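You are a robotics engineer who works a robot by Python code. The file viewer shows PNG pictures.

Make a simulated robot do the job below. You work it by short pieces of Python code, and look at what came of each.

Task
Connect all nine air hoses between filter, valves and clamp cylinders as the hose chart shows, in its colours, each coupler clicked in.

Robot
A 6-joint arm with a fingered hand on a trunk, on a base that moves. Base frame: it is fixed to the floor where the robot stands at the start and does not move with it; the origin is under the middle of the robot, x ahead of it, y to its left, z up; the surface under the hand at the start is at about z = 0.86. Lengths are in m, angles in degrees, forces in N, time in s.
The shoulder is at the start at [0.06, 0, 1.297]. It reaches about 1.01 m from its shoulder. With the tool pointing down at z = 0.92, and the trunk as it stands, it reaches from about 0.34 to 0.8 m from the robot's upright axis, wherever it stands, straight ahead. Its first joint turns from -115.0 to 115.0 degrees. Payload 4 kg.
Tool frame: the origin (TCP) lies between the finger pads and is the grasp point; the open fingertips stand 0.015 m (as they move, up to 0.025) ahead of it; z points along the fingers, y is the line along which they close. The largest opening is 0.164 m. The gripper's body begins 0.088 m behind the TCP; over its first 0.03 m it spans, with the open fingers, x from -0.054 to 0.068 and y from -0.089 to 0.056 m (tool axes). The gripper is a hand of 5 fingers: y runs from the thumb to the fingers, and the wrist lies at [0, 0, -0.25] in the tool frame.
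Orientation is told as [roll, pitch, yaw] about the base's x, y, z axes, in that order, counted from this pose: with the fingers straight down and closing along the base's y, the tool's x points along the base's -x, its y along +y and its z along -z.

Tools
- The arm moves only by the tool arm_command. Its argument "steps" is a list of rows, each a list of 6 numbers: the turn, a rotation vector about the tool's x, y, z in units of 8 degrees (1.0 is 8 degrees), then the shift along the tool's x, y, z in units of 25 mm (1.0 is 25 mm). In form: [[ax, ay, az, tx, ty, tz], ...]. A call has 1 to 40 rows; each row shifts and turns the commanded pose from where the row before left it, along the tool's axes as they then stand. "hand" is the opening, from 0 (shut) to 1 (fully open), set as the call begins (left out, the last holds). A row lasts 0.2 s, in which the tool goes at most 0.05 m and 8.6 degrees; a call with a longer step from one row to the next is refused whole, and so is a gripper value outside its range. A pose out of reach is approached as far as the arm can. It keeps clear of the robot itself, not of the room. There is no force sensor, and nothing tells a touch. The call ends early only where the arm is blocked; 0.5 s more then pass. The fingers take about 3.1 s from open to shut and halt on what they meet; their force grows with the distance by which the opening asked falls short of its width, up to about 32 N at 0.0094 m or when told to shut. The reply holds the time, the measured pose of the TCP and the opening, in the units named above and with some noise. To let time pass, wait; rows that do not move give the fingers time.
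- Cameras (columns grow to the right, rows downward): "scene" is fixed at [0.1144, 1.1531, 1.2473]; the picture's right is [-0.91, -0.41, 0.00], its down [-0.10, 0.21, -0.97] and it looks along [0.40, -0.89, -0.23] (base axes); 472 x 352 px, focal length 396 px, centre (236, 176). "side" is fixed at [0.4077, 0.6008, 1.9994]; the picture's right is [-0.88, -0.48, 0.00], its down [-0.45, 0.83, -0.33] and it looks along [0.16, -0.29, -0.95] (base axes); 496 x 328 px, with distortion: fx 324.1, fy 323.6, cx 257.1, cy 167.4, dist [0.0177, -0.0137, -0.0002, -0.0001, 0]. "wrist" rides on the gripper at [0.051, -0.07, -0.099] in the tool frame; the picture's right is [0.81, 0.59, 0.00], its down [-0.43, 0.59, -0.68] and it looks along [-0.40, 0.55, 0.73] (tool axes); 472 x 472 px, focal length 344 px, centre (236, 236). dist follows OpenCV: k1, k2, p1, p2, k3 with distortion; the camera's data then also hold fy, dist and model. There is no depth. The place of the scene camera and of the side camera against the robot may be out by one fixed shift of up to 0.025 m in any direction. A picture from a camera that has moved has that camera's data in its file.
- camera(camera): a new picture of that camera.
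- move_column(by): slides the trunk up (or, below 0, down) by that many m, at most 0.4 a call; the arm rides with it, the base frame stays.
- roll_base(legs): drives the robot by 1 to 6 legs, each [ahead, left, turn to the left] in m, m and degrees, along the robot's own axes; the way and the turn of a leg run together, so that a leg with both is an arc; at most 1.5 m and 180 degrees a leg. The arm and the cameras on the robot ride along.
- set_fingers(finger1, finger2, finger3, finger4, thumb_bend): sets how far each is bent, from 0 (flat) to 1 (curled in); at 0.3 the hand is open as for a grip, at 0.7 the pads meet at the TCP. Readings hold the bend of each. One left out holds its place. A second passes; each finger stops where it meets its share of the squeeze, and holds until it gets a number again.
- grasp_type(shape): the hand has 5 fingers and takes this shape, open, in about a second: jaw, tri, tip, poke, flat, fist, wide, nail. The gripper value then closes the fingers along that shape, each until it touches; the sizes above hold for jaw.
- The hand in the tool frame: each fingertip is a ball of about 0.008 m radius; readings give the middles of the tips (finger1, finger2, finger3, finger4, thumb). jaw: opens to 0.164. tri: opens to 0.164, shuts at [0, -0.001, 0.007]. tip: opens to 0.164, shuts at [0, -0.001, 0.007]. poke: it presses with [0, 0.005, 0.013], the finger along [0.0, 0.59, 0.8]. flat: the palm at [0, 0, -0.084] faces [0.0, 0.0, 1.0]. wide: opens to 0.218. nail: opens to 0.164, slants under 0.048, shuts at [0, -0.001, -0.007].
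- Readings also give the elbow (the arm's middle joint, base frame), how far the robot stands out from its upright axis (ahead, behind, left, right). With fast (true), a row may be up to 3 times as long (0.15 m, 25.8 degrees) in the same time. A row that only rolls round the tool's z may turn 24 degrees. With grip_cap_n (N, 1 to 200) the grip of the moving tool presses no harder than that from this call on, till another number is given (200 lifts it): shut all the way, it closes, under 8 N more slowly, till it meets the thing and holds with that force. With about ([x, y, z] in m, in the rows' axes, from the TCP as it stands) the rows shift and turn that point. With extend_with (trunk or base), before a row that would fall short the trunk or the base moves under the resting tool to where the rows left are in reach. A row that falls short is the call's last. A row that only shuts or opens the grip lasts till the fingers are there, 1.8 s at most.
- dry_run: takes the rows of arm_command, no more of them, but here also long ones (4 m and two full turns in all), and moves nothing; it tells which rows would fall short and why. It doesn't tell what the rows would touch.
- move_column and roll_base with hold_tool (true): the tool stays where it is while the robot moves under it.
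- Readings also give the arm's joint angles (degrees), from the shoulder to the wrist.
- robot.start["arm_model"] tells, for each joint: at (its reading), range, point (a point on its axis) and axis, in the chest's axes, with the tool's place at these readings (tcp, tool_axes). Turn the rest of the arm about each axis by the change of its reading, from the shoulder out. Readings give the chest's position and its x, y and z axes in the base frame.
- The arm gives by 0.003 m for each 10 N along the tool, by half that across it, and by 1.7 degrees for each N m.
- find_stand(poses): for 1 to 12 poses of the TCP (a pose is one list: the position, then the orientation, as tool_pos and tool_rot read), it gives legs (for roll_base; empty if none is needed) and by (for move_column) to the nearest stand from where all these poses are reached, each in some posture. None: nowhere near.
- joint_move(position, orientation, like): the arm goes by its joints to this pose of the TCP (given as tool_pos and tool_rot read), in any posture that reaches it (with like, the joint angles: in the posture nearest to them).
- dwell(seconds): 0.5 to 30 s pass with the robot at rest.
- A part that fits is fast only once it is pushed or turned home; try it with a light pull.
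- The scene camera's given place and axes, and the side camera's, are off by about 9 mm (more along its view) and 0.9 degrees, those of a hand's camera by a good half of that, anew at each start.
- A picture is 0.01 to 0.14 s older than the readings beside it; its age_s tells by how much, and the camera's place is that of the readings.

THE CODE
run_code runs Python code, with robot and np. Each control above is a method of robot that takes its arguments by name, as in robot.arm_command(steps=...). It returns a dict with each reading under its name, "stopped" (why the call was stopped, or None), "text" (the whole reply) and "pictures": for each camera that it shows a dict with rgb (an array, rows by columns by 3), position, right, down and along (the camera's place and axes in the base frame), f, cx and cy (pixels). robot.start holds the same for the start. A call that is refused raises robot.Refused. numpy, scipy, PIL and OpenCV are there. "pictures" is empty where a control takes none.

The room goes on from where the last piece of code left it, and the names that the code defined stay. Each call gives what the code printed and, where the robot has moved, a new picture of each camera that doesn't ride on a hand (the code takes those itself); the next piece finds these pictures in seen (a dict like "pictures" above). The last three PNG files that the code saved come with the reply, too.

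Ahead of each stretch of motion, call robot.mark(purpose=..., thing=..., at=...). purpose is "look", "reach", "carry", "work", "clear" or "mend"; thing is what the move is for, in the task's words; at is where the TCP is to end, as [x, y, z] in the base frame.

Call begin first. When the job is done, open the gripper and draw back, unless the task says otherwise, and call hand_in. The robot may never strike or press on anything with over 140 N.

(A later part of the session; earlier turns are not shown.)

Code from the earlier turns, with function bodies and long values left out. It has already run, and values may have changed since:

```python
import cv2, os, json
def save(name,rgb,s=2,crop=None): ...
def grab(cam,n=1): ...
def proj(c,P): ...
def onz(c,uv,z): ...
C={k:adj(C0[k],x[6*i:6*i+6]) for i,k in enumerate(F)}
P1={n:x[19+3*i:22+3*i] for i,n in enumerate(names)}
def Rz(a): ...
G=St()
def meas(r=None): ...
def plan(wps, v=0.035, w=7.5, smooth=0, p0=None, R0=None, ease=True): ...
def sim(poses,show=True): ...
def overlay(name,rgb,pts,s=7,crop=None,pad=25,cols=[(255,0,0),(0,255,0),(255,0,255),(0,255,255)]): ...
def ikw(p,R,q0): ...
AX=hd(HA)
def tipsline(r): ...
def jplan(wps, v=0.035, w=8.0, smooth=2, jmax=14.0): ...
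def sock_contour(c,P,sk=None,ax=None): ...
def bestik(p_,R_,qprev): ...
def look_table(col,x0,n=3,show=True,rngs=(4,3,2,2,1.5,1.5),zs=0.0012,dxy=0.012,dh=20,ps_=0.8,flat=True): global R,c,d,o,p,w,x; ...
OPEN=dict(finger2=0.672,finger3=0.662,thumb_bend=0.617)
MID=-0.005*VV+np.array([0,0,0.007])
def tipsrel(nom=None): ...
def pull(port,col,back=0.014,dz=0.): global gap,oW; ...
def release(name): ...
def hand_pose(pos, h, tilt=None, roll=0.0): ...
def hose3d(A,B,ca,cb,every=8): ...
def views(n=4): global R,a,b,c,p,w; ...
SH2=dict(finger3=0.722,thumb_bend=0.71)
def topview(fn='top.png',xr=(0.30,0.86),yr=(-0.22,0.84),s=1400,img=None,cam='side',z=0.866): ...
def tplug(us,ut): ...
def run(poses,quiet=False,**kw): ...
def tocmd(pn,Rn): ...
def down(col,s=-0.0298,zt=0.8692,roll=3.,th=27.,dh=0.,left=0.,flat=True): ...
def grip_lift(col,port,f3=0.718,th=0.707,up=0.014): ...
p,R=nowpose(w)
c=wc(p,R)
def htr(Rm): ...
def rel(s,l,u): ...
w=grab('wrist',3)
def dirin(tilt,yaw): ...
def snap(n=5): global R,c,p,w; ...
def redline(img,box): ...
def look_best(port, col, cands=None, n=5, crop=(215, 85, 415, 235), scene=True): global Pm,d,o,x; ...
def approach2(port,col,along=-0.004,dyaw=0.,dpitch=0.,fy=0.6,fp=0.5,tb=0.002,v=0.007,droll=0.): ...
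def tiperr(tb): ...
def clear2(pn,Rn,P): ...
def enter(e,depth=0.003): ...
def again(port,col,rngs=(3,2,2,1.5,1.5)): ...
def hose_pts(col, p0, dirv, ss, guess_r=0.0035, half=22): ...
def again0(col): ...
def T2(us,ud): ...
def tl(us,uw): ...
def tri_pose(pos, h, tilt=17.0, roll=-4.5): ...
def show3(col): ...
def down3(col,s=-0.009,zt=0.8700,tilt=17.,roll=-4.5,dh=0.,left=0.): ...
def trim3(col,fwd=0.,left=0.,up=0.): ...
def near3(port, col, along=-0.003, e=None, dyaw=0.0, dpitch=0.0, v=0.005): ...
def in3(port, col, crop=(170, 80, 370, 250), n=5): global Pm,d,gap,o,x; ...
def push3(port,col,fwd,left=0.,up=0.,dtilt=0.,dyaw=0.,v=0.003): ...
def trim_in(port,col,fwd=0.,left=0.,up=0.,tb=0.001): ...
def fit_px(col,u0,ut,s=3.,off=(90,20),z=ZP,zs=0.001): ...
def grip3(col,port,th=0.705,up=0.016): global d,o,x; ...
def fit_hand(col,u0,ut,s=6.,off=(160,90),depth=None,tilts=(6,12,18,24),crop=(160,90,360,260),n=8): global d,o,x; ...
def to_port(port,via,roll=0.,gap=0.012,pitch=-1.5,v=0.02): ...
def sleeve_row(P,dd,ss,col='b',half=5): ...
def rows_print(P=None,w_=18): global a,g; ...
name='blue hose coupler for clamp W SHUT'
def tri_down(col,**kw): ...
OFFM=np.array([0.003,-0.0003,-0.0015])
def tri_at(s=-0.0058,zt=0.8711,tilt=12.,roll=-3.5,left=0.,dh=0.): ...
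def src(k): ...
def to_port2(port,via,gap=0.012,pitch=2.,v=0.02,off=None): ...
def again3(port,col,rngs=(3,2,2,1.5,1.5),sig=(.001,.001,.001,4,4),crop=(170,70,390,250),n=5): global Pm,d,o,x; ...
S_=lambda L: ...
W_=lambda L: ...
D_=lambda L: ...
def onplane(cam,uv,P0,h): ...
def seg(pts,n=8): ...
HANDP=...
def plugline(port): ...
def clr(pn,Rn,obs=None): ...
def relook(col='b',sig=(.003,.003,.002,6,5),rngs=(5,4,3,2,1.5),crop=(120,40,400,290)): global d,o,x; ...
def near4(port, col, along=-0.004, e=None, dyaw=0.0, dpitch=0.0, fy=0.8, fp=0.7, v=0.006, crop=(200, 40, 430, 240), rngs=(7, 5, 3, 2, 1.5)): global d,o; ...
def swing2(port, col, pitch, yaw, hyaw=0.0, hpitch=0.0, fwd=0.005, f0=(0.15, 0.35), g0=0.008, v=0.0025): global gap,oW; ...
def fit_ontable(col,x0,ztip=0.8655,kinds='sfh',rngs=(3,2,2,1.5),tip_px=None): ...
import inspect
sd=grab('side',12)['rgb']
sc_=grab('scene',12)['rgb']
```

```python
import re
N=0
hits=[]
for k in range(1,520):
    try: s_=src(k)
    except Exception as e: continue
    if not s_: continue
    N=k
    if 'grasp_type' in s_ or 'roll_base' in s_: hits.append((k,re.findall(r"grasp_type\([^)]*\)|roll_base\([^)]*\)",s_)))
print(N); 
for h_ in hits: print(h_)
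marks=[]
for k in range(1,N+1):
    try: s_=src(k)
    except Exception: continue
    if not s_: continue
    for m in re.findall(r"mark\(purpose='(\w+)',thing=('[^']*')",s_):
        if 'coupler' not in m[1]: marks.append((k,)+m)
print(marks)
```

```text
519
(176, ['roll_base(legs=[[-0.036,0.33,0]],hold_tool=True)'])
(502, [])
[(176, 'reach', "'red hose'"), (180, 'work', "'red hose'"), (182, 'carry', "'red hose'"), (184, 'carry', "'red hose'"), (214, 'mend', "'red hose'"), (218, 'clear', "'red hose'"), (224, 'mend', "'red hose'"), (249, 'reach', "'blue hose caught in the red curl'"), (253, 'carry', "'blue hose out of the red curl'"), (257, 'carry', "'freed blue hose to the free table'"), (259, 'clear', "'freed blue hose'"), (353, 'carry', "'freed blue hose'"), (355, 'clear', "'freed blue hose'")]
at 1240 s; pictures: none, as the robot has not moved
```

```python
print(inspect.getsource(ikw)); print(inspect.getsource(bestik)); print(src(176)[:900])
q0=G.last['joint angles']
for by in (0.10,0.05):
  print('base y',by)
  for nm,(pos,h,t,ro) in {'2A':((0.745,0.331,0.985),-10,18,0),'2A+':((0.75,0.331,0.985),5,25,0),'ZS':((0.78,0.048,0.985),20,16,0),'ZS2':((0.78,0.048,0.985),0,16,0),'YS':((0.77,0.147,0.985),5,16,0),'Ud':((0.738,-0.105,0.872),90,10,0),'Ud-':((0.738,-0.105,0.872),-90,10,0),'Uc':((0.735,-0.125,0.872),0,20,0),'Udup':((0.66,0.0,1.24),90,0,20),'lay':((0.42,0.15,0.875),90,10,0),'lay-':((0.42,0.15,0.875),-90,10,0)}.items():
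    pn,Rn=hand_pose(np.array(pos)+[0,0.33-by,0],h,t,ro)
    try: q=bestik(pn,Rn,np.array(q0)); print(nm,np.round(q))
    except Exception as e: print(nm,'fail',e)
```

```text
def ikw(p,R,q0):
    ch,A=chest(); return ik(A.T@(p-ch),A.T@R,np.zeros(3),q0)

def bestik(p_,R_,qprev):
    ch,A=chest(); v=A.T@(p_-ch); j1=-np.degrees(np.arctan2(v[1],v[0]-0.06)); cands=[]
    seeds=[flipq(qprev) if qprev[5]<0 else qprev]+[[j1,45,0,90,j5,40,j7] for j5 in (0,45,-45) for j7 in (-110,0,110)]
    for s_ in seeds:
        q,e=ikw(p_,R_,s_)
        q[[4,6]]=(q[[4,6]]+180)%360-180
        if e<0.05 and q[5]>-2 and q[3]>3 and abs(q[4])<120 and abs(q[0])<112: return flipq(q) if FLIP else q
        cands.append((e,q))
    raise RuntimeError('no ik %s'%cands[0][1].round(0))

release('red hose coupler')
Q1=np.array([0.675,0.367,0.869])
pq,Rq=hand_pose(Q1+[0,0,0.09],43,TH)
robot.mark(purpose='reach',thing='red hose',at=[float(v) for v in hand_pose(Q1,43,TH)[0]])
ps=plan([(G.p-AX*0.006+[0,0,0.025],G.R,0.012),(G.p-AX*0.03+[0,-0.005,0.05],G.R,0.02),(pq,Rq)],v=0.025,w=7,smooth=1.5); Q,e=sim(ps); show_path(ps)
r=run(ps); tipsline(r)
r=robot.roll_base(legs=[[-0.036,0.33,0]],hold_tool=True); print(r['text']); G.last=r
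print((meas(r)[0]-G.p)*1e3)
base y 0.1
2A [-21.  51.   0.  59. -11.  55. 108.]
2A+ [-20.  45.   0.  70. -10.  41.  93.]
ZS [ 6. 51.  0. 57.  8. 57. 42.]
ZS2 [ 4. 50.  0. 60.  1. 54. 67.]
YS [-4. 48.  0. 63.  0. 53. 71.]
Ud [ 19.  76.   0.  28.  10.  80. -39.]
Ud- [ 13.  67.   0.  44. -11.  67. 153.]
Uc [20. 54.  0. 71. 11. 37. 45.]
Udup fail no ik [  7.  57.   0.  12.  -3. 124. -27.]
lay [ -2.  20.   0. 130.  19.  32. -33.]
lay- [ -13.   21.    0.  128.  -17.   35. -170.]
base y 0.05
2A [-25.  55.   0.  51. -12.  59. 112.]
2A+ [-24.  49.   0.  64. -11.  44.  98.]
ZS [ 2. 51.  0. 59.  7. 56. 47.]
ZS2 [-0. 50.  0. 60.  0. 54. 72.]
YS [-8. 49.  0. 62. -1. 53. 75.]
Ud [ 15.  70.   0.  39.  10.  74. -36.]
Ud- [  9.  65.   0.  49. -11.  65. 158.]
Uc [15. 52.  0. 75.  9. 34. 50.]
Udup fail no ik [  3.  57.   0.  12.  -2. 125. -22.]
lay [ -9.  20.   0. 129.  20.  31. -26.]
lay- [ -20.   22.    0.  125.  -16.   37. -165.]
at 1240 s; pictures: none, as the robot has not moved
```

```python
print(G.last['trunk travel left (down, up)'],G.last['stands out'],G.last['robot x, y, heading'])
pq,Rq=hand_pose([0.63,0.56,1.06],35,25,0)
robot.mark(purpose='clear',thing=name,at=[float(v) for v in pq])
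ps=plan([(G.p-AX*0.008+[0,0,0.028],G.R,0.012),(G.p-AX*0.04+[0,-0.01,0.055],G.R,0.025),(pq,Rq)],v=0.03,w=7,smooth=1.5); Q,e=sim(ps)
r=run(ps); tipsline(r)
snap(3); save('a.png',w['rgb'],2)
p0_,R0_=meas(); b0=np.array(G.last['robot x, y, heading']); off0=p0_-G.p; dR0=R0_@G.R.T
robot.mark(purpose='reach',thing='blue hose for valve 2A and clamp Z SHUT',at=[0.735,-0.105,0.88])
r=robot.roll_base(legs=[[0,-0.26,0]]); G.last=r; print(r['stopped'],r['robot x, y, heading'],r['chest position'],r['tool_pos'])
b1=np.array(r['robot x, y, heading']); Rb=Rz(b1[2]-b0[2]); G.p=Rb@(G.p-np.r_[b0[:2],0])+np.r_[b1[:2],0]; G.R=Rb@G.R
print((meas(r)[0]-G.p)*1e3, off0*1e3)
snap(5); save('b.png',w['rgb'],2); VW=[(w['rgb'].copy(),dict(c))]
```

```text
[-0.665, 0.325] [0.8, 0.317, 0.401, 0.308] [-0.0344, 0.3294, 0.2]
rows 10 min [-26.  22.   0.  77. -12.  35.  48.] max [-18.  42.   0.  95.  11.  39.  95.] end [-18.  22.   0.  95.  11.  39.  48.] err 0.0 maxstep 12.8
t 1242.1 stopped None pos [0.632, 0.5592, 1.0684] err mm [ 2.  -0.6  0.7] deg [ 0.1 -0.2 -0.2] q [-18.3, 22.5, 0.0, 95.2, 11.3, 38.4, 48.1]
t 1242.1 bend [1.0, 0.61, 0.66, 0.84, 0.66] f2 [14.9 21.5  6.7] f3 [-8.8 13.6  6.3] th [  0.3 -16.7   7.3] f3-th 31.7
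None [-0.0352, 0.0636, 0.2] [-0.0325, 0.0647, 1.1363] [0.6349, 0.2987, 1.0662]
[ 5.73732215  4.80926517 -1.45341853] [ 2.03732215 -0.59073483  0.74658147]
at 1244 s; pictures: scene, side, a.png, b.png
```

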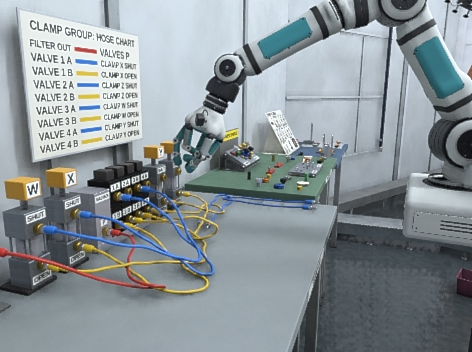

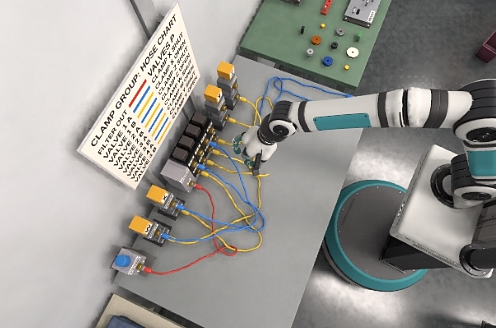

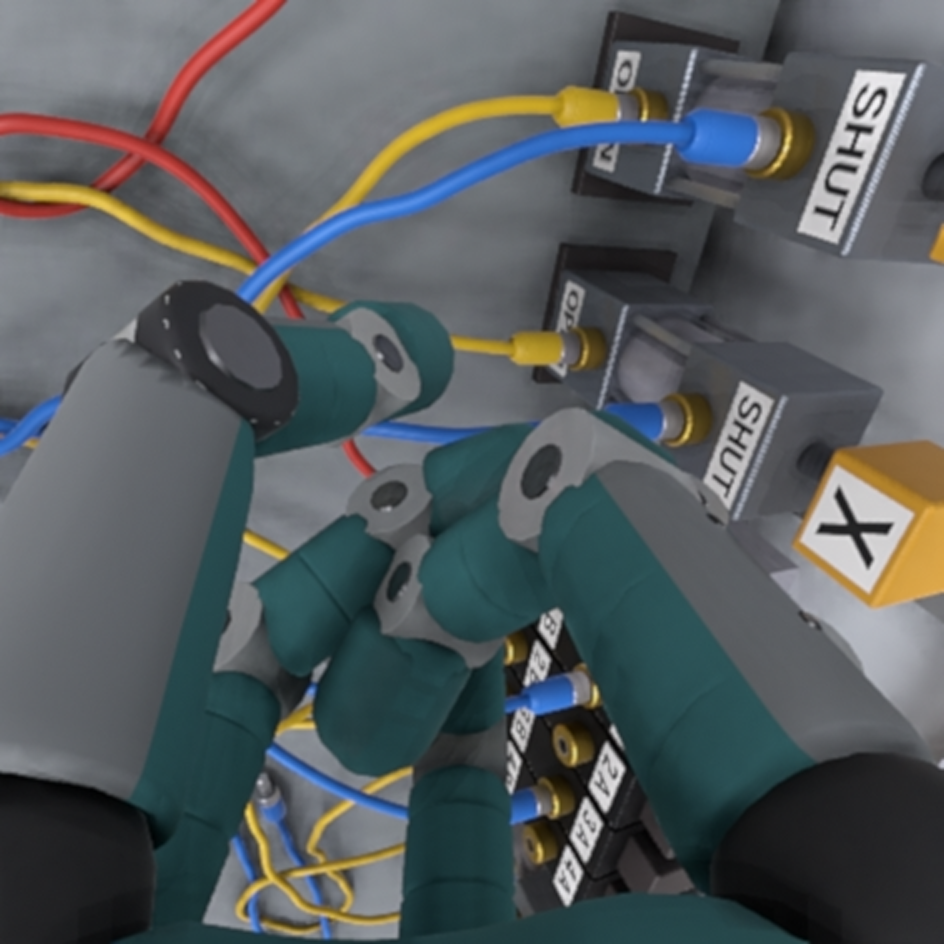

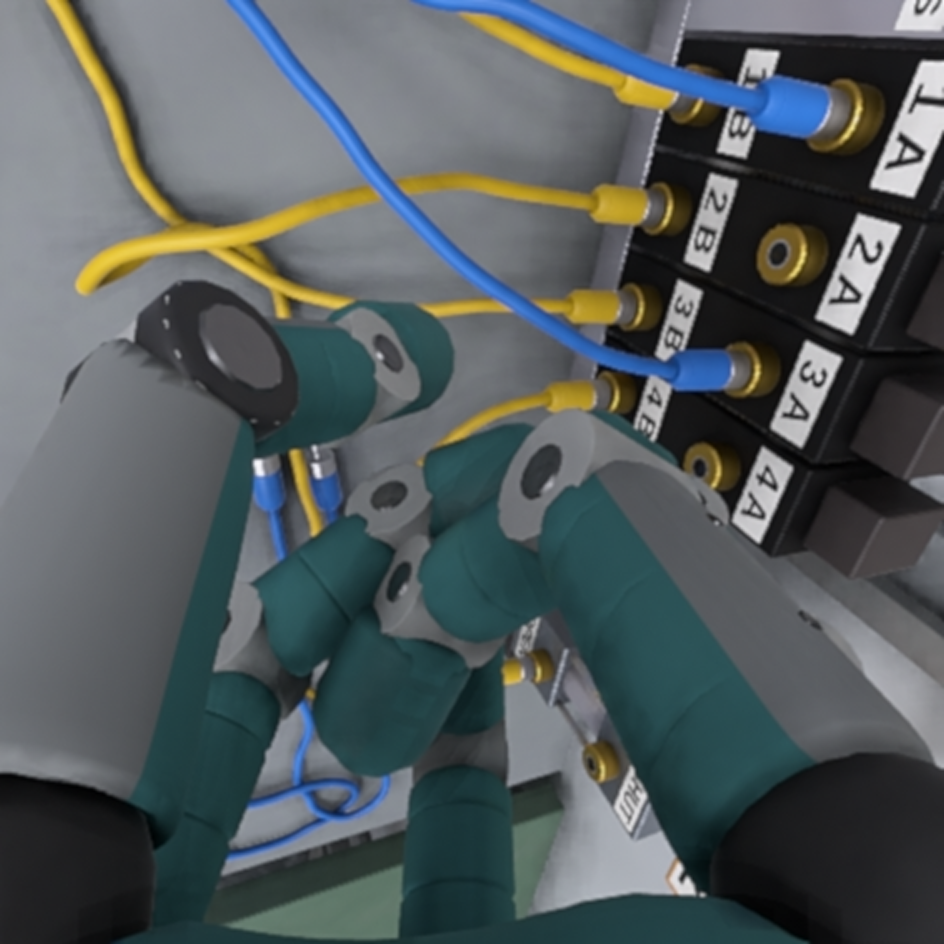

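```python
print(G.last['joint angles'],G.last['chest position'],G.last['chest axes'],G.last['tool_rot'])
G.p=meas()[0]-off0; G.R=dR0.T@meas()[1]
uvs=proj(c,np.array([P1[k] for k in ('A1','A2','A3','A4','B1','B2','B3','B4','ZS')]))
overlay('a.png',w['rgb'],[sock_contour(c,P1[k])[0] for k in ('A2','A4','ZS')],s=4,crop=(250,20,472,420))
save('b.png',w['rgb'],10,(100,340,220,450))
```

```text
[-18.3, 22.6, 0.0, 95.1, 11.1, 38.5, 48.4] [-0.0325, 0.0647, 1.1363] [[1.0, 0.0015, -0.0015], [-0.0015, 1.0, -0.0022], [0.0015, 0.0022, 1.0]] [8.3, 23.7, -125.6]
a.png crop (250, 20, 472, 420) s 4
at 1244 s; pictures: a.png, b.png
```

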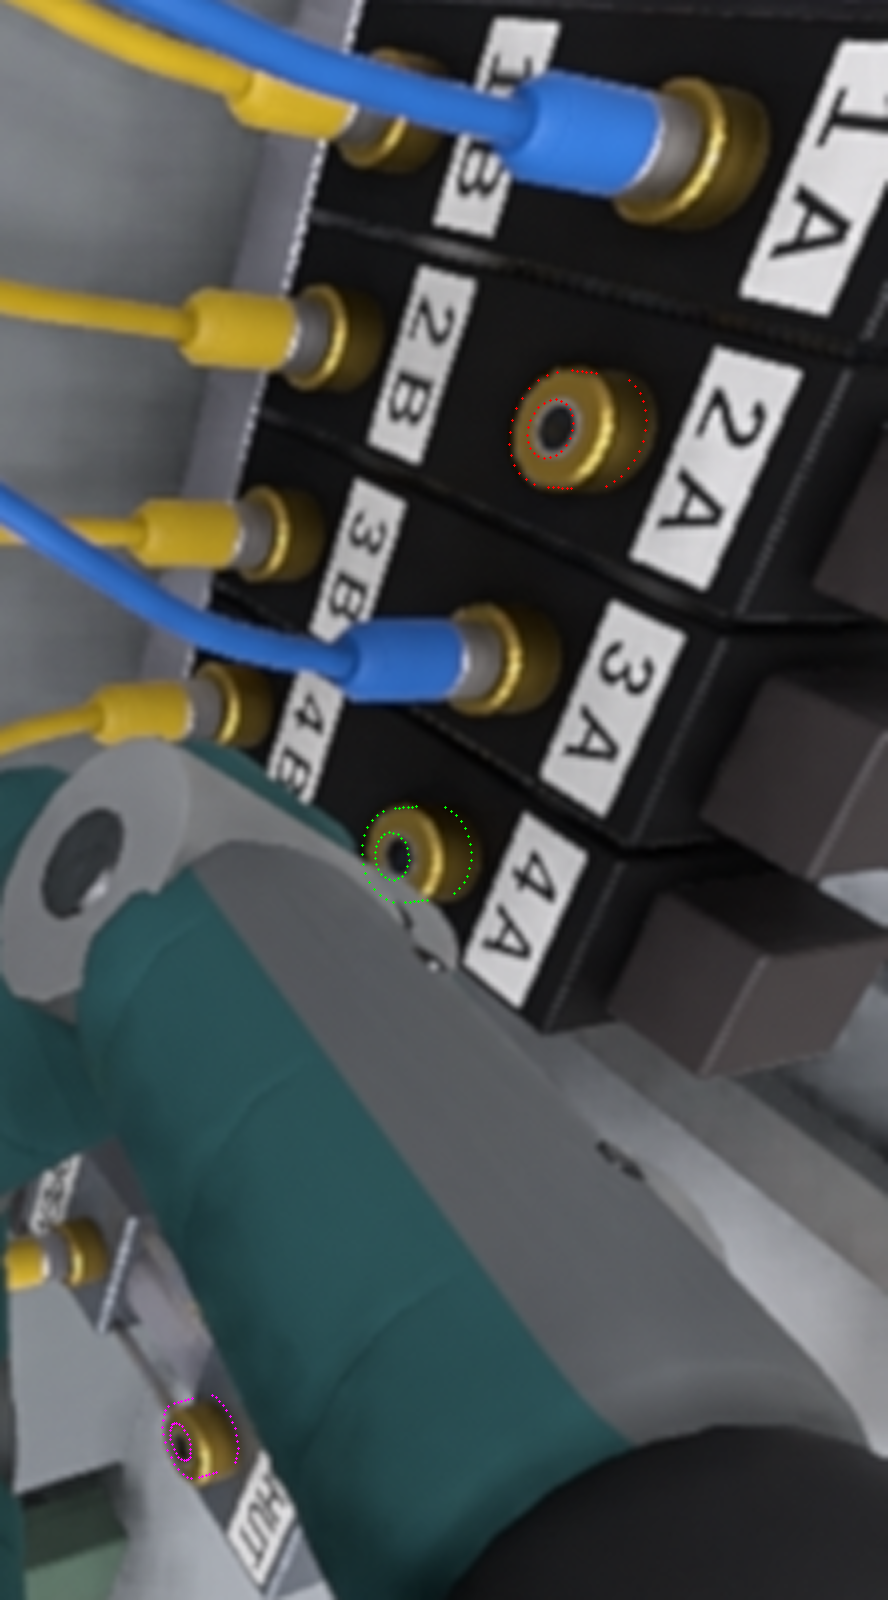

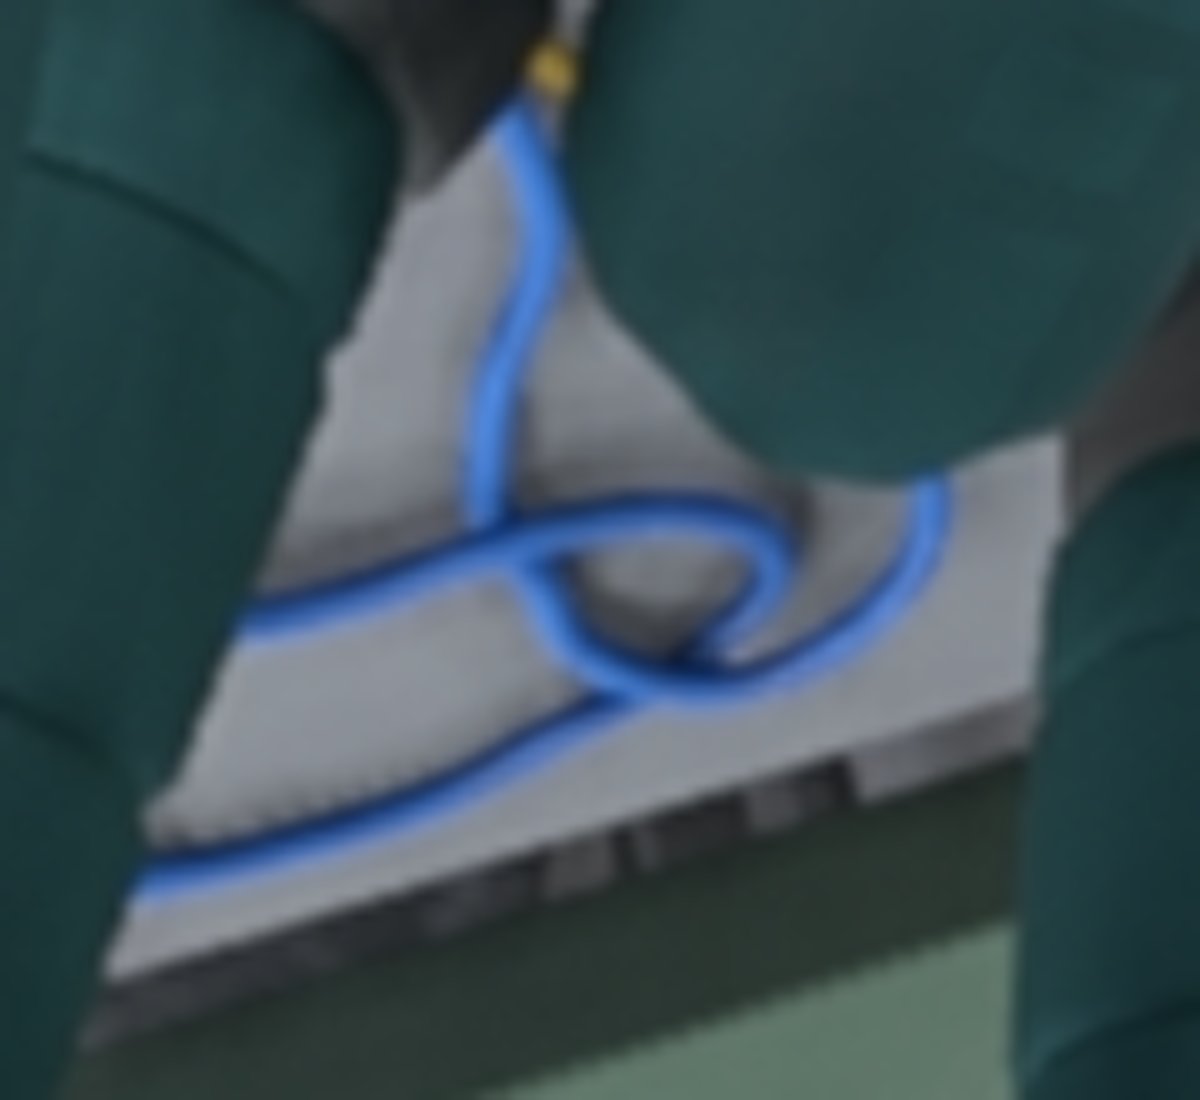

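```python
name='blue hose for valve 2A and clamp Z SHUT'
pg,Rg=hand_pose([0.715,-0.088,0.915],-25,18,0)
robot.mark(purpose='reach',thing=name,at=[float(v) for v in hand_pose([0.718,-0.088,0.872],-25,18,0)[0]])
ps=jplan([hand_pose([0.66,0.02,1.02],-5,20,0),(pg+[-0.005,0.003,0.03],Rg),(pg,Rg,0.015,'L')],v=0.035,smooth=1.5)
r=run(ps); tipsline(r)
snap(5); save('a.png',w['rgb'],2); VW.append((w['rgb'].copy(),dict(c)))
sc_=grab('scene',12)['rgb']; save('b.png',sc_,14,(180,175,270,240))
```

```text
rows 16 qmin [-18.  23.  80.  -7.  38.  50.] qmax [11. 45. 96. 10. 40. 91.]  zmin 0.923 zmax 1.064
t 1247.7 stopped None pos [0.716, -0.0893, 0.9219] err mm [ 0.4 -0.8 -0.7] deg [ 0.3 -0.1  0.2] q [11.2, 44.8, 0.0, 80.0, -6.3, 37.7, 90.1]
t 1247.7 bend [1.0, 0.61, 0.66, 0.84, 0.66] f2 [14.9 21.5  6.7] f3 [-8.8 13.6  6.3] th [  0.3 -16.7   7.3] f3-th 31.7
at 1248 s; pictures: scene, side, a.png, b.png
```

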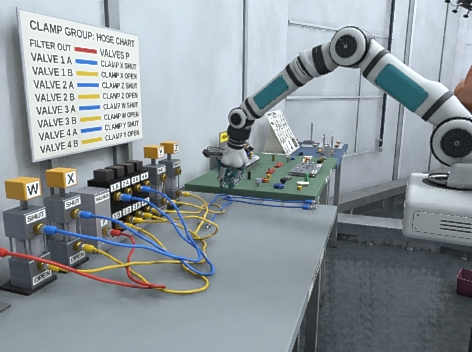

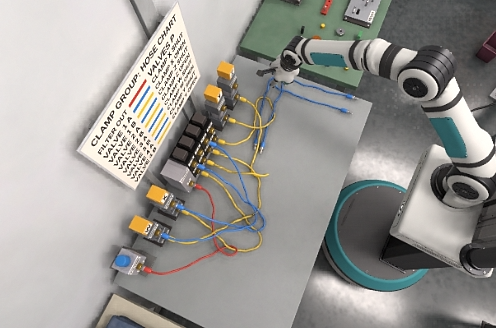

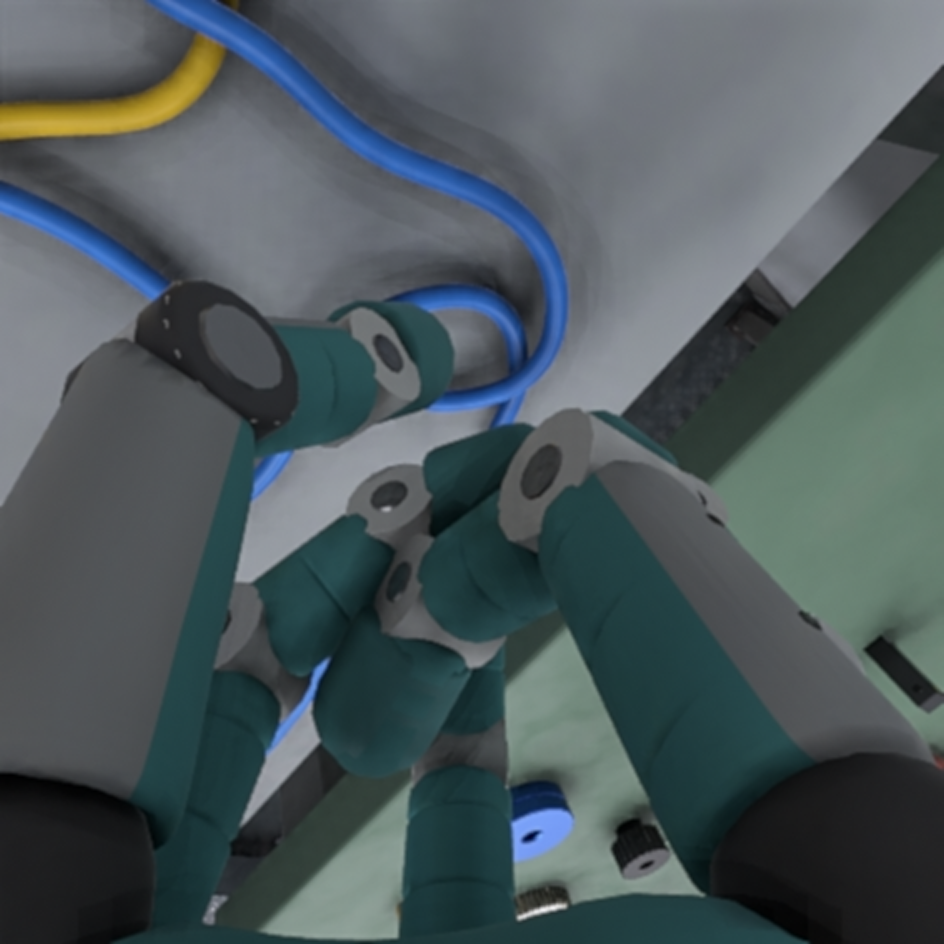

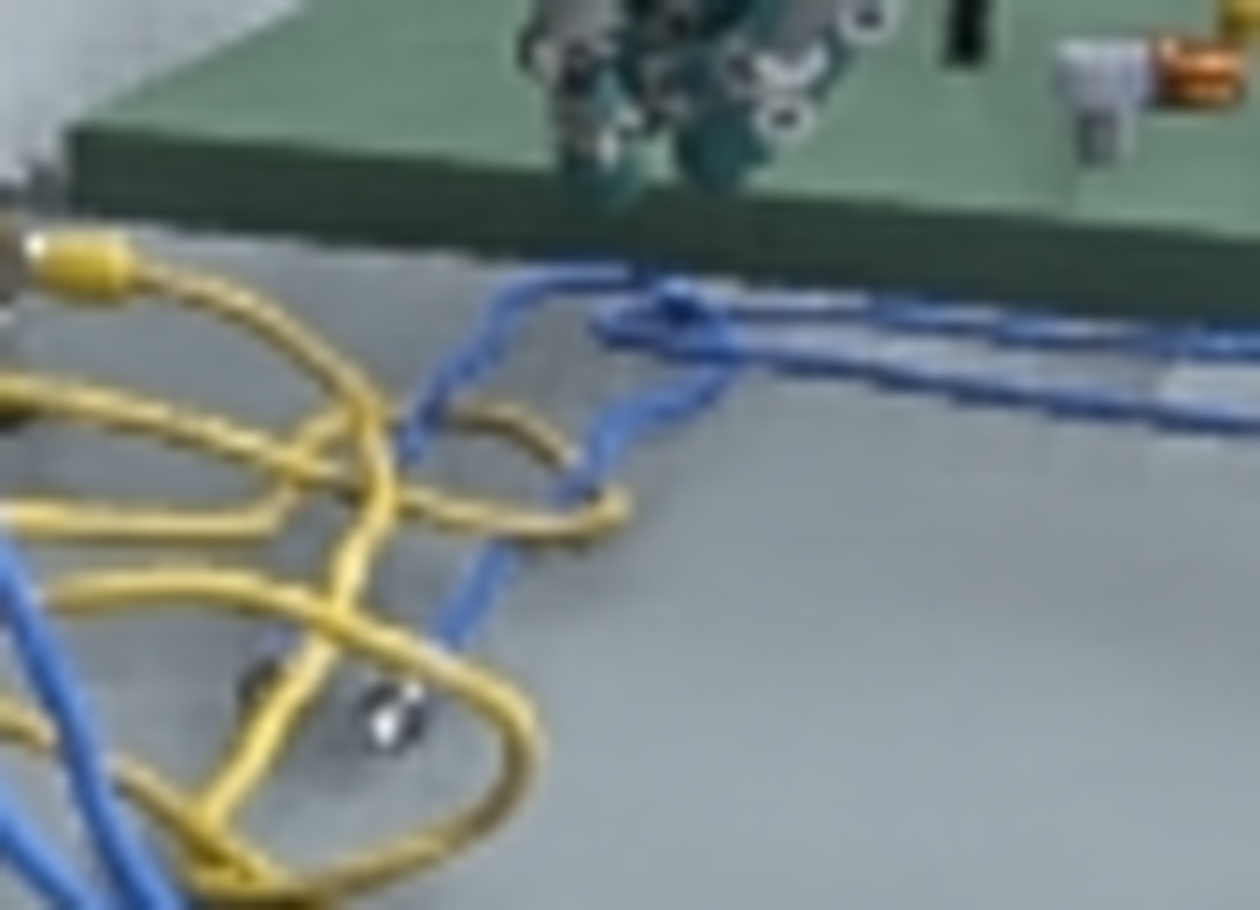

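```python
c0=VW[0][1]; c1=VW[1][1]
Bd0=np.array([(250,620),(350,592),(450,558),(550,530),(650,512),(720,515),(765,535),(780,570),(765,605),(720,640),(680,670),(620,703),(540,745),(450,795),(350,835),(250,865),(150,882)])/10+[100,340]
Bd1=np.array([(395,306),(420,299),(450,295),(480,299),(502,313),(515,335),(518,360),(516,390),(508,412),(500,428)])/2
print(hose3d(Bd1,Bd0,c1,c0,every=12).round(4))
Bc0=np.array([(932,485),(925,540),(895,595),(840,645),(780,678),(720,690),(660,688),(600,665),(560,620),(530,570),(490,515),(488,430),(510,340),(540,260),(535,180),(510,120)])/10+[100,340]
Bc1=np.array([(450,180),(490,198),(525,225),(548,262),(556,300),(552,340),(533,372),(500,393),(465,400),(432,403)])/2
print(hose3d(Bc1,Bc0,c1,c0,every=20).round(4))
# widths
def width_depth(rgb,cam,u,t,r=0.0027):
    t=np.array(t,float); t/=np.linalg.norm(t); n=np.array([-t[1],t[0]]); ss=np.arange(-14,14,0.05); im=rgb.astype(np.float32); m=(im[...,2]-im[...,0])/(im.sum(2)+30)
    pr=np.mean([cv2.remap(m,(u[0]-0.5+k*t[0]+ss*n[0]).astype(np.float32)[None],(u[1]-0.5+k*t[1]+ss*n[1]).astype(np.float32)[None],cv2.INTER_LINEAR)[0] for k in (-1,0,1)],0)
    return ss,pr
for u in Bd1[::2]: print(u*2,onz(c1,u,0.864).round(4),onz(c1,u,0.872).round(4))
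save('a.png',VW[1][0],8,(150,100,310,240))
```

```text
[[ 0.7203 -0.0827  0.8718  0.0001]
 [ 0.7215 -0.0836  0.8715  0.0001]
 [ 0.7226 -0.0847  0.871   0.    ]
 [ 0.7237 -0.0858  0.8704  0.    ]
 [ 0.7249 -0.0867  0.8701  0.0001]
 [ 0.7259 -0.0881  0.8692  0.0001]
 [ 0.727  -0.0891  0.8692  0.0001]
 [ 0.7281 -0.0903  0.8688  0.    ]
 [ 0.7292 -0.0913  0.8689  0.    ]
 [ 0.7304 -0.0923  0.8689  0.0001]
 [ 0.7312 -0.0939  0.8681  0.    ]
 [ 0.7319 -0.0959  0.8667  0.    ]
 [ 0.7327 -0.098   0.8653  0.    ]
 [ 0.7334 -0.1001  0.8638  0.0001]
 [ 0.735  -0.0983  0.8696  0.0008]
 [ 0.7356 -0.0979  0.8737  0.0001]
 [ 0.7358 -0.0998  0.873   0.0001]
 [ 0.736  -0.1018  0.8724  0.0001]
 [ 0.7363 -0.1039  0.8717  0.0001]
 [ 0.7363 -0.1058  0.8713  0.0001]
 [ 0.7359 -0.1074  0.8717  0.0001]
 [ 0.7355 -0.1091  0.8715  0.0001]
 [ 0.735  -0.1114  0.8706  0.    ]
 [ 0.7345 -0.1137  0.8697  0.0002]
 [ 0.7335 -0.1153  0.8695  0.    ]
 [ 0.7324 -0.117   0.8692  0.0002]
 [ 0.7314 -0.1186  0.8689  0.    ]
 [ 0.7303 -0.1203  0.8686  0.0001]
 [ 0.7291 -0.1218  0.8685  0.0001]
 [ 0.7279 -0.1229  0.8685  0.0002]
 [ 0.7266 -0.1242  0.8685  0.0001]
 [ 0.7251 -0.126   0.868   0.0001]
 [ 0.7237 -0.1276  0.8676  0.0001]
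 [ 0.7222 -0.1286  0.8675  0.    ]
 [ 0.7206 -0.1294  0.8676  0.    ]
 [ 0.7191 -0.1303  0.8676  0.0001]
 [ 0.7173 -0.1314  0.8675  0.0001]
 [ 0.7157 -0.1319  0.8676  0.0001]
 [ 0.714  -0.1325  0.8678  0.    ]
 [ 0.7124 -0.133   0.868   0.    ]]
[[ 0.7492 -0.0673  0.8863  0.    ]
 [ 0.75   -0.0697  0.885   0.0001]
 [ 0.7507 -0.0721  0.8842  0.0001]
 [ 0.7515 -0.0747  0.8828  0.    ]
 [ 0.7524 -0.0774  0.8814  0.    ]
 [ 0.753  -0.0798  0.8809  0.    ]
 [ 0.7534 -0.0823  0.8804  0.0001]
 [ 0.7537 -0.0847  0.8803  0.    ]
 [ 0.7541 -0.0871  0.8802  0.    ]
 [ 0.7543 -0.0898  0.8799  0.0001]
 [ 0.754  -0.0923  0.8795  0.0001]
 [ 0.7536 -0.0948  0.8794  0.0001]
 [ 0.7532 -0.0974  0.8792  0.0001]
 [ 0.7527 -0.1     0.8793  0.0001]
 [ 0.7517 -0.1022  0.8794  0.0001]
 [ 0.7505 -0.1047  0.879   0.0001]
 [ 0.7494 -0.1072  0.8786  0.    ]
 [ 0.7482 -0.1098  0.8781  0.0001]
 [ 0.7464 -0.1115  0.8785  0.0001]
 [ 0.7444 -0.1137  0.878   0.0002]
 [ 0.7425 -0.116   0.8774  0.    ]
 [ 0.7407 -0.1182  0.8768  0.0001]
 [ 0.7383 -0.1188  0.8772  0.0001]
 [ 0.7356 -0.1205  0.8759  0.0001]
 [ 0.733  -0.1219  0.875   0.    ]
 [ 0.7304 -0.1229  0.8742  0.    ]
 [ 0.7278 -0.1226  0.8737  0.    ]
 [ 0.7252 -0.1222  0.8732  0.    ]
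 [ 0.7226 -0.1217  0.8728  0.0001]
 [ 0.7197 -0.1223  0.8704  0.    ]
 [ 0.7176 -0.1203  0.8706  0.    ]
 [ 0.7153 -0.1188  0.8702  0.    ]
 [ 0.7133 -0.1168  0.8703  0.    ]
 [ 0.7116 -0.1141  0.8714  0.0002]
 [ 0.7104 -0.1104  0.8739  0.0005]
 [ 0.7092 -0.1069  0.8763  0.0007]]
[395. 306.] [ 0.7191 -0.086   0.864 ] [ 0.7203 -0.0826  0.872 ]
[450. 295.] [ 0.7303 -0.095   0.864 ] [ 0.731  -0.0912  0.872 ]
[502. 313.] [ 0.736  -0.1096  0.864 ] [ 0.7365 -0.105   0.872 ]
[518. 360.] [ 0.7297 -0.1237  0.864 ] [ 0.7304 -0.1184  0.872 ]
[508. 412.] [ 0.7166 -0.1339  0.864 ] [ 0.7179 -0.1282  0.872 ]
at 1248 s; pictures: a.png
```

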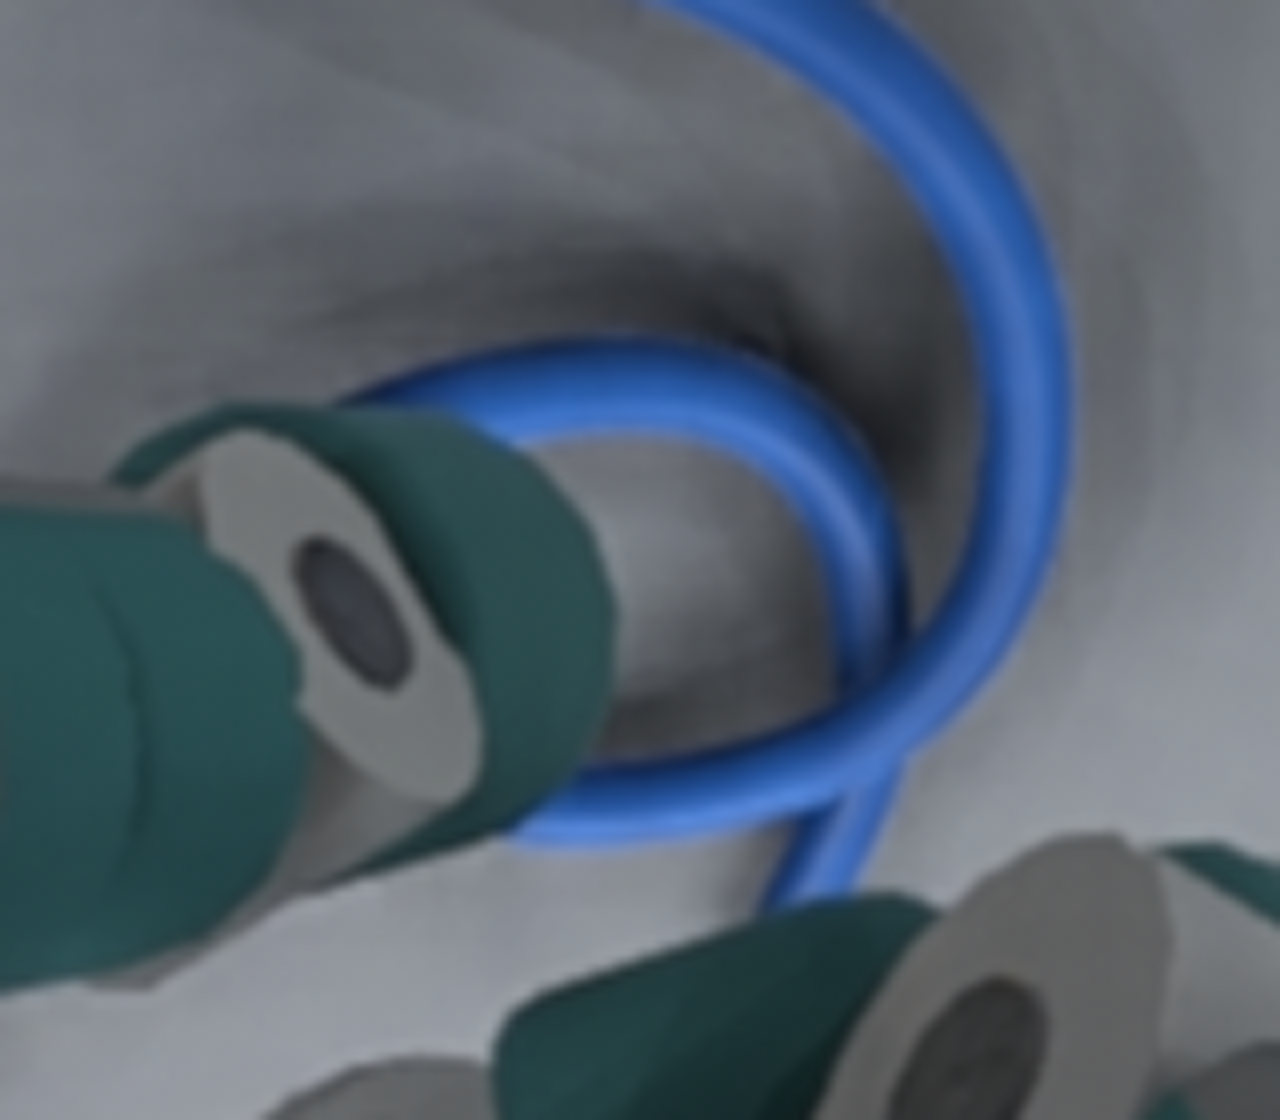

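```python
def bluemap(rgb,col='b'):
    im=rgb.astype(np.float32)
    return (im[...,2]-im[...,0]) if col=='b' else (im[...,0]+im[...,1])/2-im[...,2]
def refine(rgb,U,col='b',rng=1.6,step=1.0):
    U=np.array(U,float); s_=np.r_[0,np.cumsum(np.linalg.norm(np.diff(U,axis=0),axis=1))]; ss=np.arange(0,s_[-1],step)
    D=np.stack([np.interp(ss,s_,U[:,j]) for j in (0,1)],1); m=bluemap(rgb,col); m=m-np.median(m)
    from scipy.ndimage import gaussian_filter1d as gf
    for it in range(3):
        T=np.gradient(gf(D,2,axis=0,mode='nearest'),axis=0); T/=np.linalg.norm(T,axis=1)[:,None]; Nn=np.stack([-T[:,1],T[:,0]],1); o_=np.linspace(-rng,rng,21)
        S=D[:,None]+Nn[:,None]*o_[None,:,None]; v=cv2.remap(m,(S[...,0]-0.5).astype(np.float32),(S[...,1]-0.5).astype(np.float32),cv2.INTER_CUBIC); v=np.maximum(v-0.3*v.max(1,keepdims=True),1e-6)
        D=D+Nn*gf((v*o_).sum(1)/v.sum(1),1.5,mode='nearest')[:,None]
    return D
sd_in=refine(sd,np.array([(1120,395),(1000,358),(900,332),(800,298),(750,275),(700,252),(660,245),(625,232),(603,208)])/8+[200,60])
sc_in=refine(sc_,np.r_[np.array([(1340,260),(1200,254),(1050,240)])/7+[110,170],np.array([(1000,392),(880,370),(750,350),(660,340),(610,332)])/14+[180,175]])
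Hh=hose3d(sc_in,sd_in,C['scene'],C['side'],every=25); print((Hh[::3]*[1,1,1,1]).round(4).tolist())
overlay('a.png',sc_,[sc_in],s=14,crop=(210,185,315,215))
```

```text
[[0.4519, -0.1125, 0.8692, 0.0023], [0.5134, -0.1056, 0.8643, 0.0003], [0.5751, -0.0922, 0.8655, 0.0003], [0.6408, -0.0844, 0.8685, 0.0004], [0.7074, -0.0758, 0.8737, 0.0004]]
a.png crop (210, 185, 315, 215) s 14
at 1248 s; pictures: a.png
```

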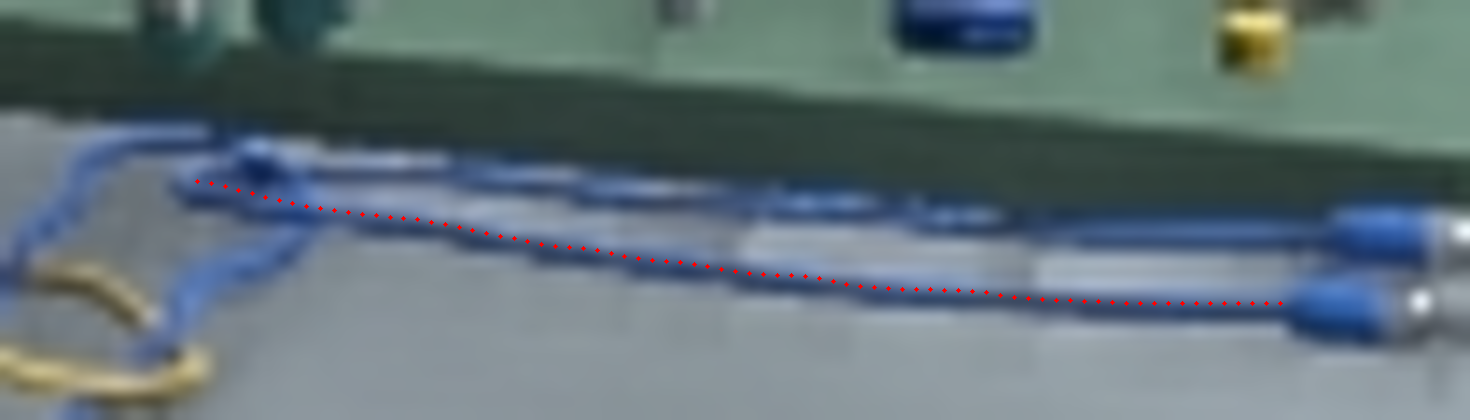

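```python
Bc0r=refine(VW[0][0],Bc0,rng=2.2,step=2); Bd0r=refine(VW[0][0],Bd0,rng=2.2,step=2)
Pc=np.array([onz(c0,u,0.870) for u in Bc0r]); Pd=np.array([onz(c0,u,0.8715) for u in Bd0r])
print('Bc',Pc[16:34,:2].round(4).tolist()); print('Bd',Pd[6:36:2,:2].round(4).tolist())
print('Bc view1',[onz(c1,np.array(u)/2,0.868).round(4).tolist() for u in [(0,195),(80,235),(155,287),(435,403),(465,400)]])
print('Bd view1',[onz(c1,np.array(u)/2,0.870).round(4).tolist() for u in [(258,485),(283,457),(395,306),(420,299),(450,295),(480,299)]])
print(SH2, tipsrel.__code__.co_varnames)
```

```text
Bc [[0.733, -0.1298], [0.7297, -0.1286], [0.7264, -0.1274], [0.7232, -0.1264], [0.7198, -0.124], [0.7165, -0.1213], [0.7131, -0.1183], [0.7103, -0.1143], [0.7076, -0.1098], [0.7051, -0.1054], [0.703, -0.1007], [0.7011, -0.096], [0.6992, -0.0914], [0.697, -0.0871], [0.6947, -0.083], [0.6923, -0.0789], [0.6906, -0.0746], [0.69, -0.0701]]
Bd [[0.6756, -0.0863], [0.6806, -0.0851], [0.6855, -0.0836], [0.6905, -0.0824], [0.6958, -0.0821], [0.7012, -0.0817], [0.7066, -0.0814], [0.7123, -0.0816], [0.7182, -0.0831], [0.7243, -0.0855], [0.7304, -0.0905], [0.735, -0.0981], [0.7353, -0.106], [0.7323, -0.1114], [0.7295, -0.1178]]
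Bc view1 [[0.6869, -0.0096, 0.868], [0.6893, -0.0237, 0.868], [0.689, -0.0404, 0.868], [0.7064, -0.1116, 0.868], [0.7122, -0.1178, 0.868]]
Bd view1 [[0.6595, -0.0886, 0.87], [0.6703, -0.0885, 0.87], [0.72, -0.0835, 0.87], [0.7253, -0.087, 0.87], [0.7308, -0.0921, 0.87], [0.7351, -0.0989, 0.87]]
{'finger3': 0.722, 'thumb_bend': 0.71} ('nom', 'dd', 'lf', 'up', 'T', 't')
at 1248 s; pictures: none, as the robot has not moved
```

```python
print(robot.start['chest position'], {k:(v[0].shape,v[1]) for k,v in HANDP.items()})
for t in (27,33,38):
    pn,Rn=hand_pose([0.7215,-0.0845,0.8692],-28,t,3)
    print(t,{k:round(((v[0]@Rn.T+pn)[:,2].min()-v[1]-0.8612)*1e3,1) for k,v in HANDP.items()}, (pn+Rn@np.array([14.9,21.5,6.7])*1e-3).round(4))
q0=np.array(G.last['joint angles'])
for pos,h,t,ro in [((0.73,-0.07,1.05),-20,40,0),((0.73,-0.04,1.2),0,55,0),((0.72,0.0,1.23),20,50,20),((0.70,0.15,1.23),90,0,50),((0.70,0.15,1.23),90,0,-50),((0.70,0.15,1.23),60,30,45),((0.70,0.15,1.23),90,10,65),((0.55,0.15,1.1),90,10,35)]:
    pn,Rn=hand_pose(pos,h,t,ro); q,e=ikw(pn,Rn,q0); print(pos,h,t,ro,Rn[:,2].round(2),q.round(0),round(e,2))
```

```text
[0.0016, 0.0005, 1.2973] {'f3': ((24, 3), 0.0095), 'f2': ((24, 3), 0.0095), 'th': ((24, 3), 0.0105), 'f1': ((16, 3), 0.0095), 'f4': ((24, 3), 0.0095), 'palm': ((26, 3), 0.022), 'cam': ((8, 3), 0.016)}
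27 {'f3': np.float64(-3.4), 'f2': np.float64(8.5), 'th': np.float64(-1.7), 'f1': np.float64(41.5), 'f4': np.float64(18.5), 'palm': np.float64(70.8), 'cam': np.float64(115.9)} [ 0.7324 -0.1091  0.8795]
33 {'f3': np.float64(-3.6), 'f2': np.float64(10.7), 'th': np.float64(-1.9), 'f1': np.float64(40.3), 'f4': np.float64(15.5), 'palm': np.float64(62.0), 'cam': np.float64(112.7)} [ 0.7312 -0.1086  0.8816]
38 {'f3': np.float64(-3.8), 'f2': np.float64(12.4), 'th': np.float64(-2.1), 'f1': np.float64(39.0), 'f4': np.float64(10.2), 'palm': np.float64(54.0), 'cam': np.float64(109.1)} [ 0.7301 -0.1081  0.8833]
(0.73, -0.07, 1.05) -20 40 0 [ 0.6  -0.22 -0.77] [  8.  27.   0.  96. -24.  20. 104.] 0.0
(0.73, -0.04, 1.2) 0 55 0 [ 0.82  0.   -0.57] [ 12.  13.   0. 100.  37.  16.  29.] 0.0
(0.72, 0.0, 1.23) 20 50 20 [ 0.64  0.47 -0.6 ] [19. 21.  0. 84. 54. 53. 17.] 0.0
(0.7, 0.15, 1.23) 90 0 50 [-0.77  0.   -0.64] [ -5.  62.   0.  12.  11. 131.  -5.] 37.37
(0.7, 0.15, 1.23) 90 0 -50 [ 0.77 -0.   -0.64] [-11.   8.   0.  99. -21.  24.   8.] 0.0
(0.7, 0.15, 1.23) 60 30 45 [-0.28  0.74 -0.61] [  8.  65.   0.  12.  54. 116.  39.] 7.07
(0.7, 0.15, 1.23) 90 10 65 [-0.89  0.17 -0.42] [  2.  67.   0.  12.  42. 138.  22.] 42.98
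(0.55, 0.15, 1.1) 90 10 35 [-0.56  0.17 -0.81] [ -4.  43.   0.  61.  13. 110. -10.] 0.0
at 1248 s; pictures: none, as the robot has not moved
```

```python
Mg=np.array([0.7215,-0.0845,0.8745])
pn,Rn=hand_pose(Mg,-28,30,3); pn=pn-np.array([0.002,-0.0005,-0.001])
r=run(plan([(pn+[0,0,0.014],Rn,0.012),(pn,Rn,0.005)],w=5,smooth=1)); tipsline(r)
snap(5); tp=p+np.array(G.last['fingertips'])@R.T; print('pinch',(p+R@MID).round(4),tp[[1,2,4]].round(4))
Pd3=Pd.copy()
overlay('a.png',w['rgb'],[proj(c,Pd3),proj(c,Pc),proj(c,tp[[2,4]])],s=4,crop=(110,90,370,300)); VW.append((w['rgb'].copy(),dict(c)))
sc_=grab('scene',12)['rgb']; save('b.png',sc_,20,(200,180,255,215))
```

```text
t 1249.4 stopped None pos [0.7195, -0.085, 0.8824] err mm [ 1.  -0.9 -0.7] deg [ 0.4 -0.4 -0.2] q [10.1, 44.2, 0.0, 91.4, -22.7, 15.8, 111.3]
t 1249.4 bend [1.0, 0.61, 0.66, 0.84, 0.66] f2 [14.9 21.5  6.7] f3 [-8.8 13.6  6.3] th [  0.3 -16.7   7.3] f3-th 31.7
pinch [ 0.7203 -0.0847  0.8753] [[ 0.7306 -0.1091  0.8865]
 [ 0.7118 -0.098   0.8743]
 [ 0.7266 -0.0701  0.8751]]
a.png crop (110, 90, 370, 300) s 4
at 1249 s; pictures: scene, side, a.png, b.png
```

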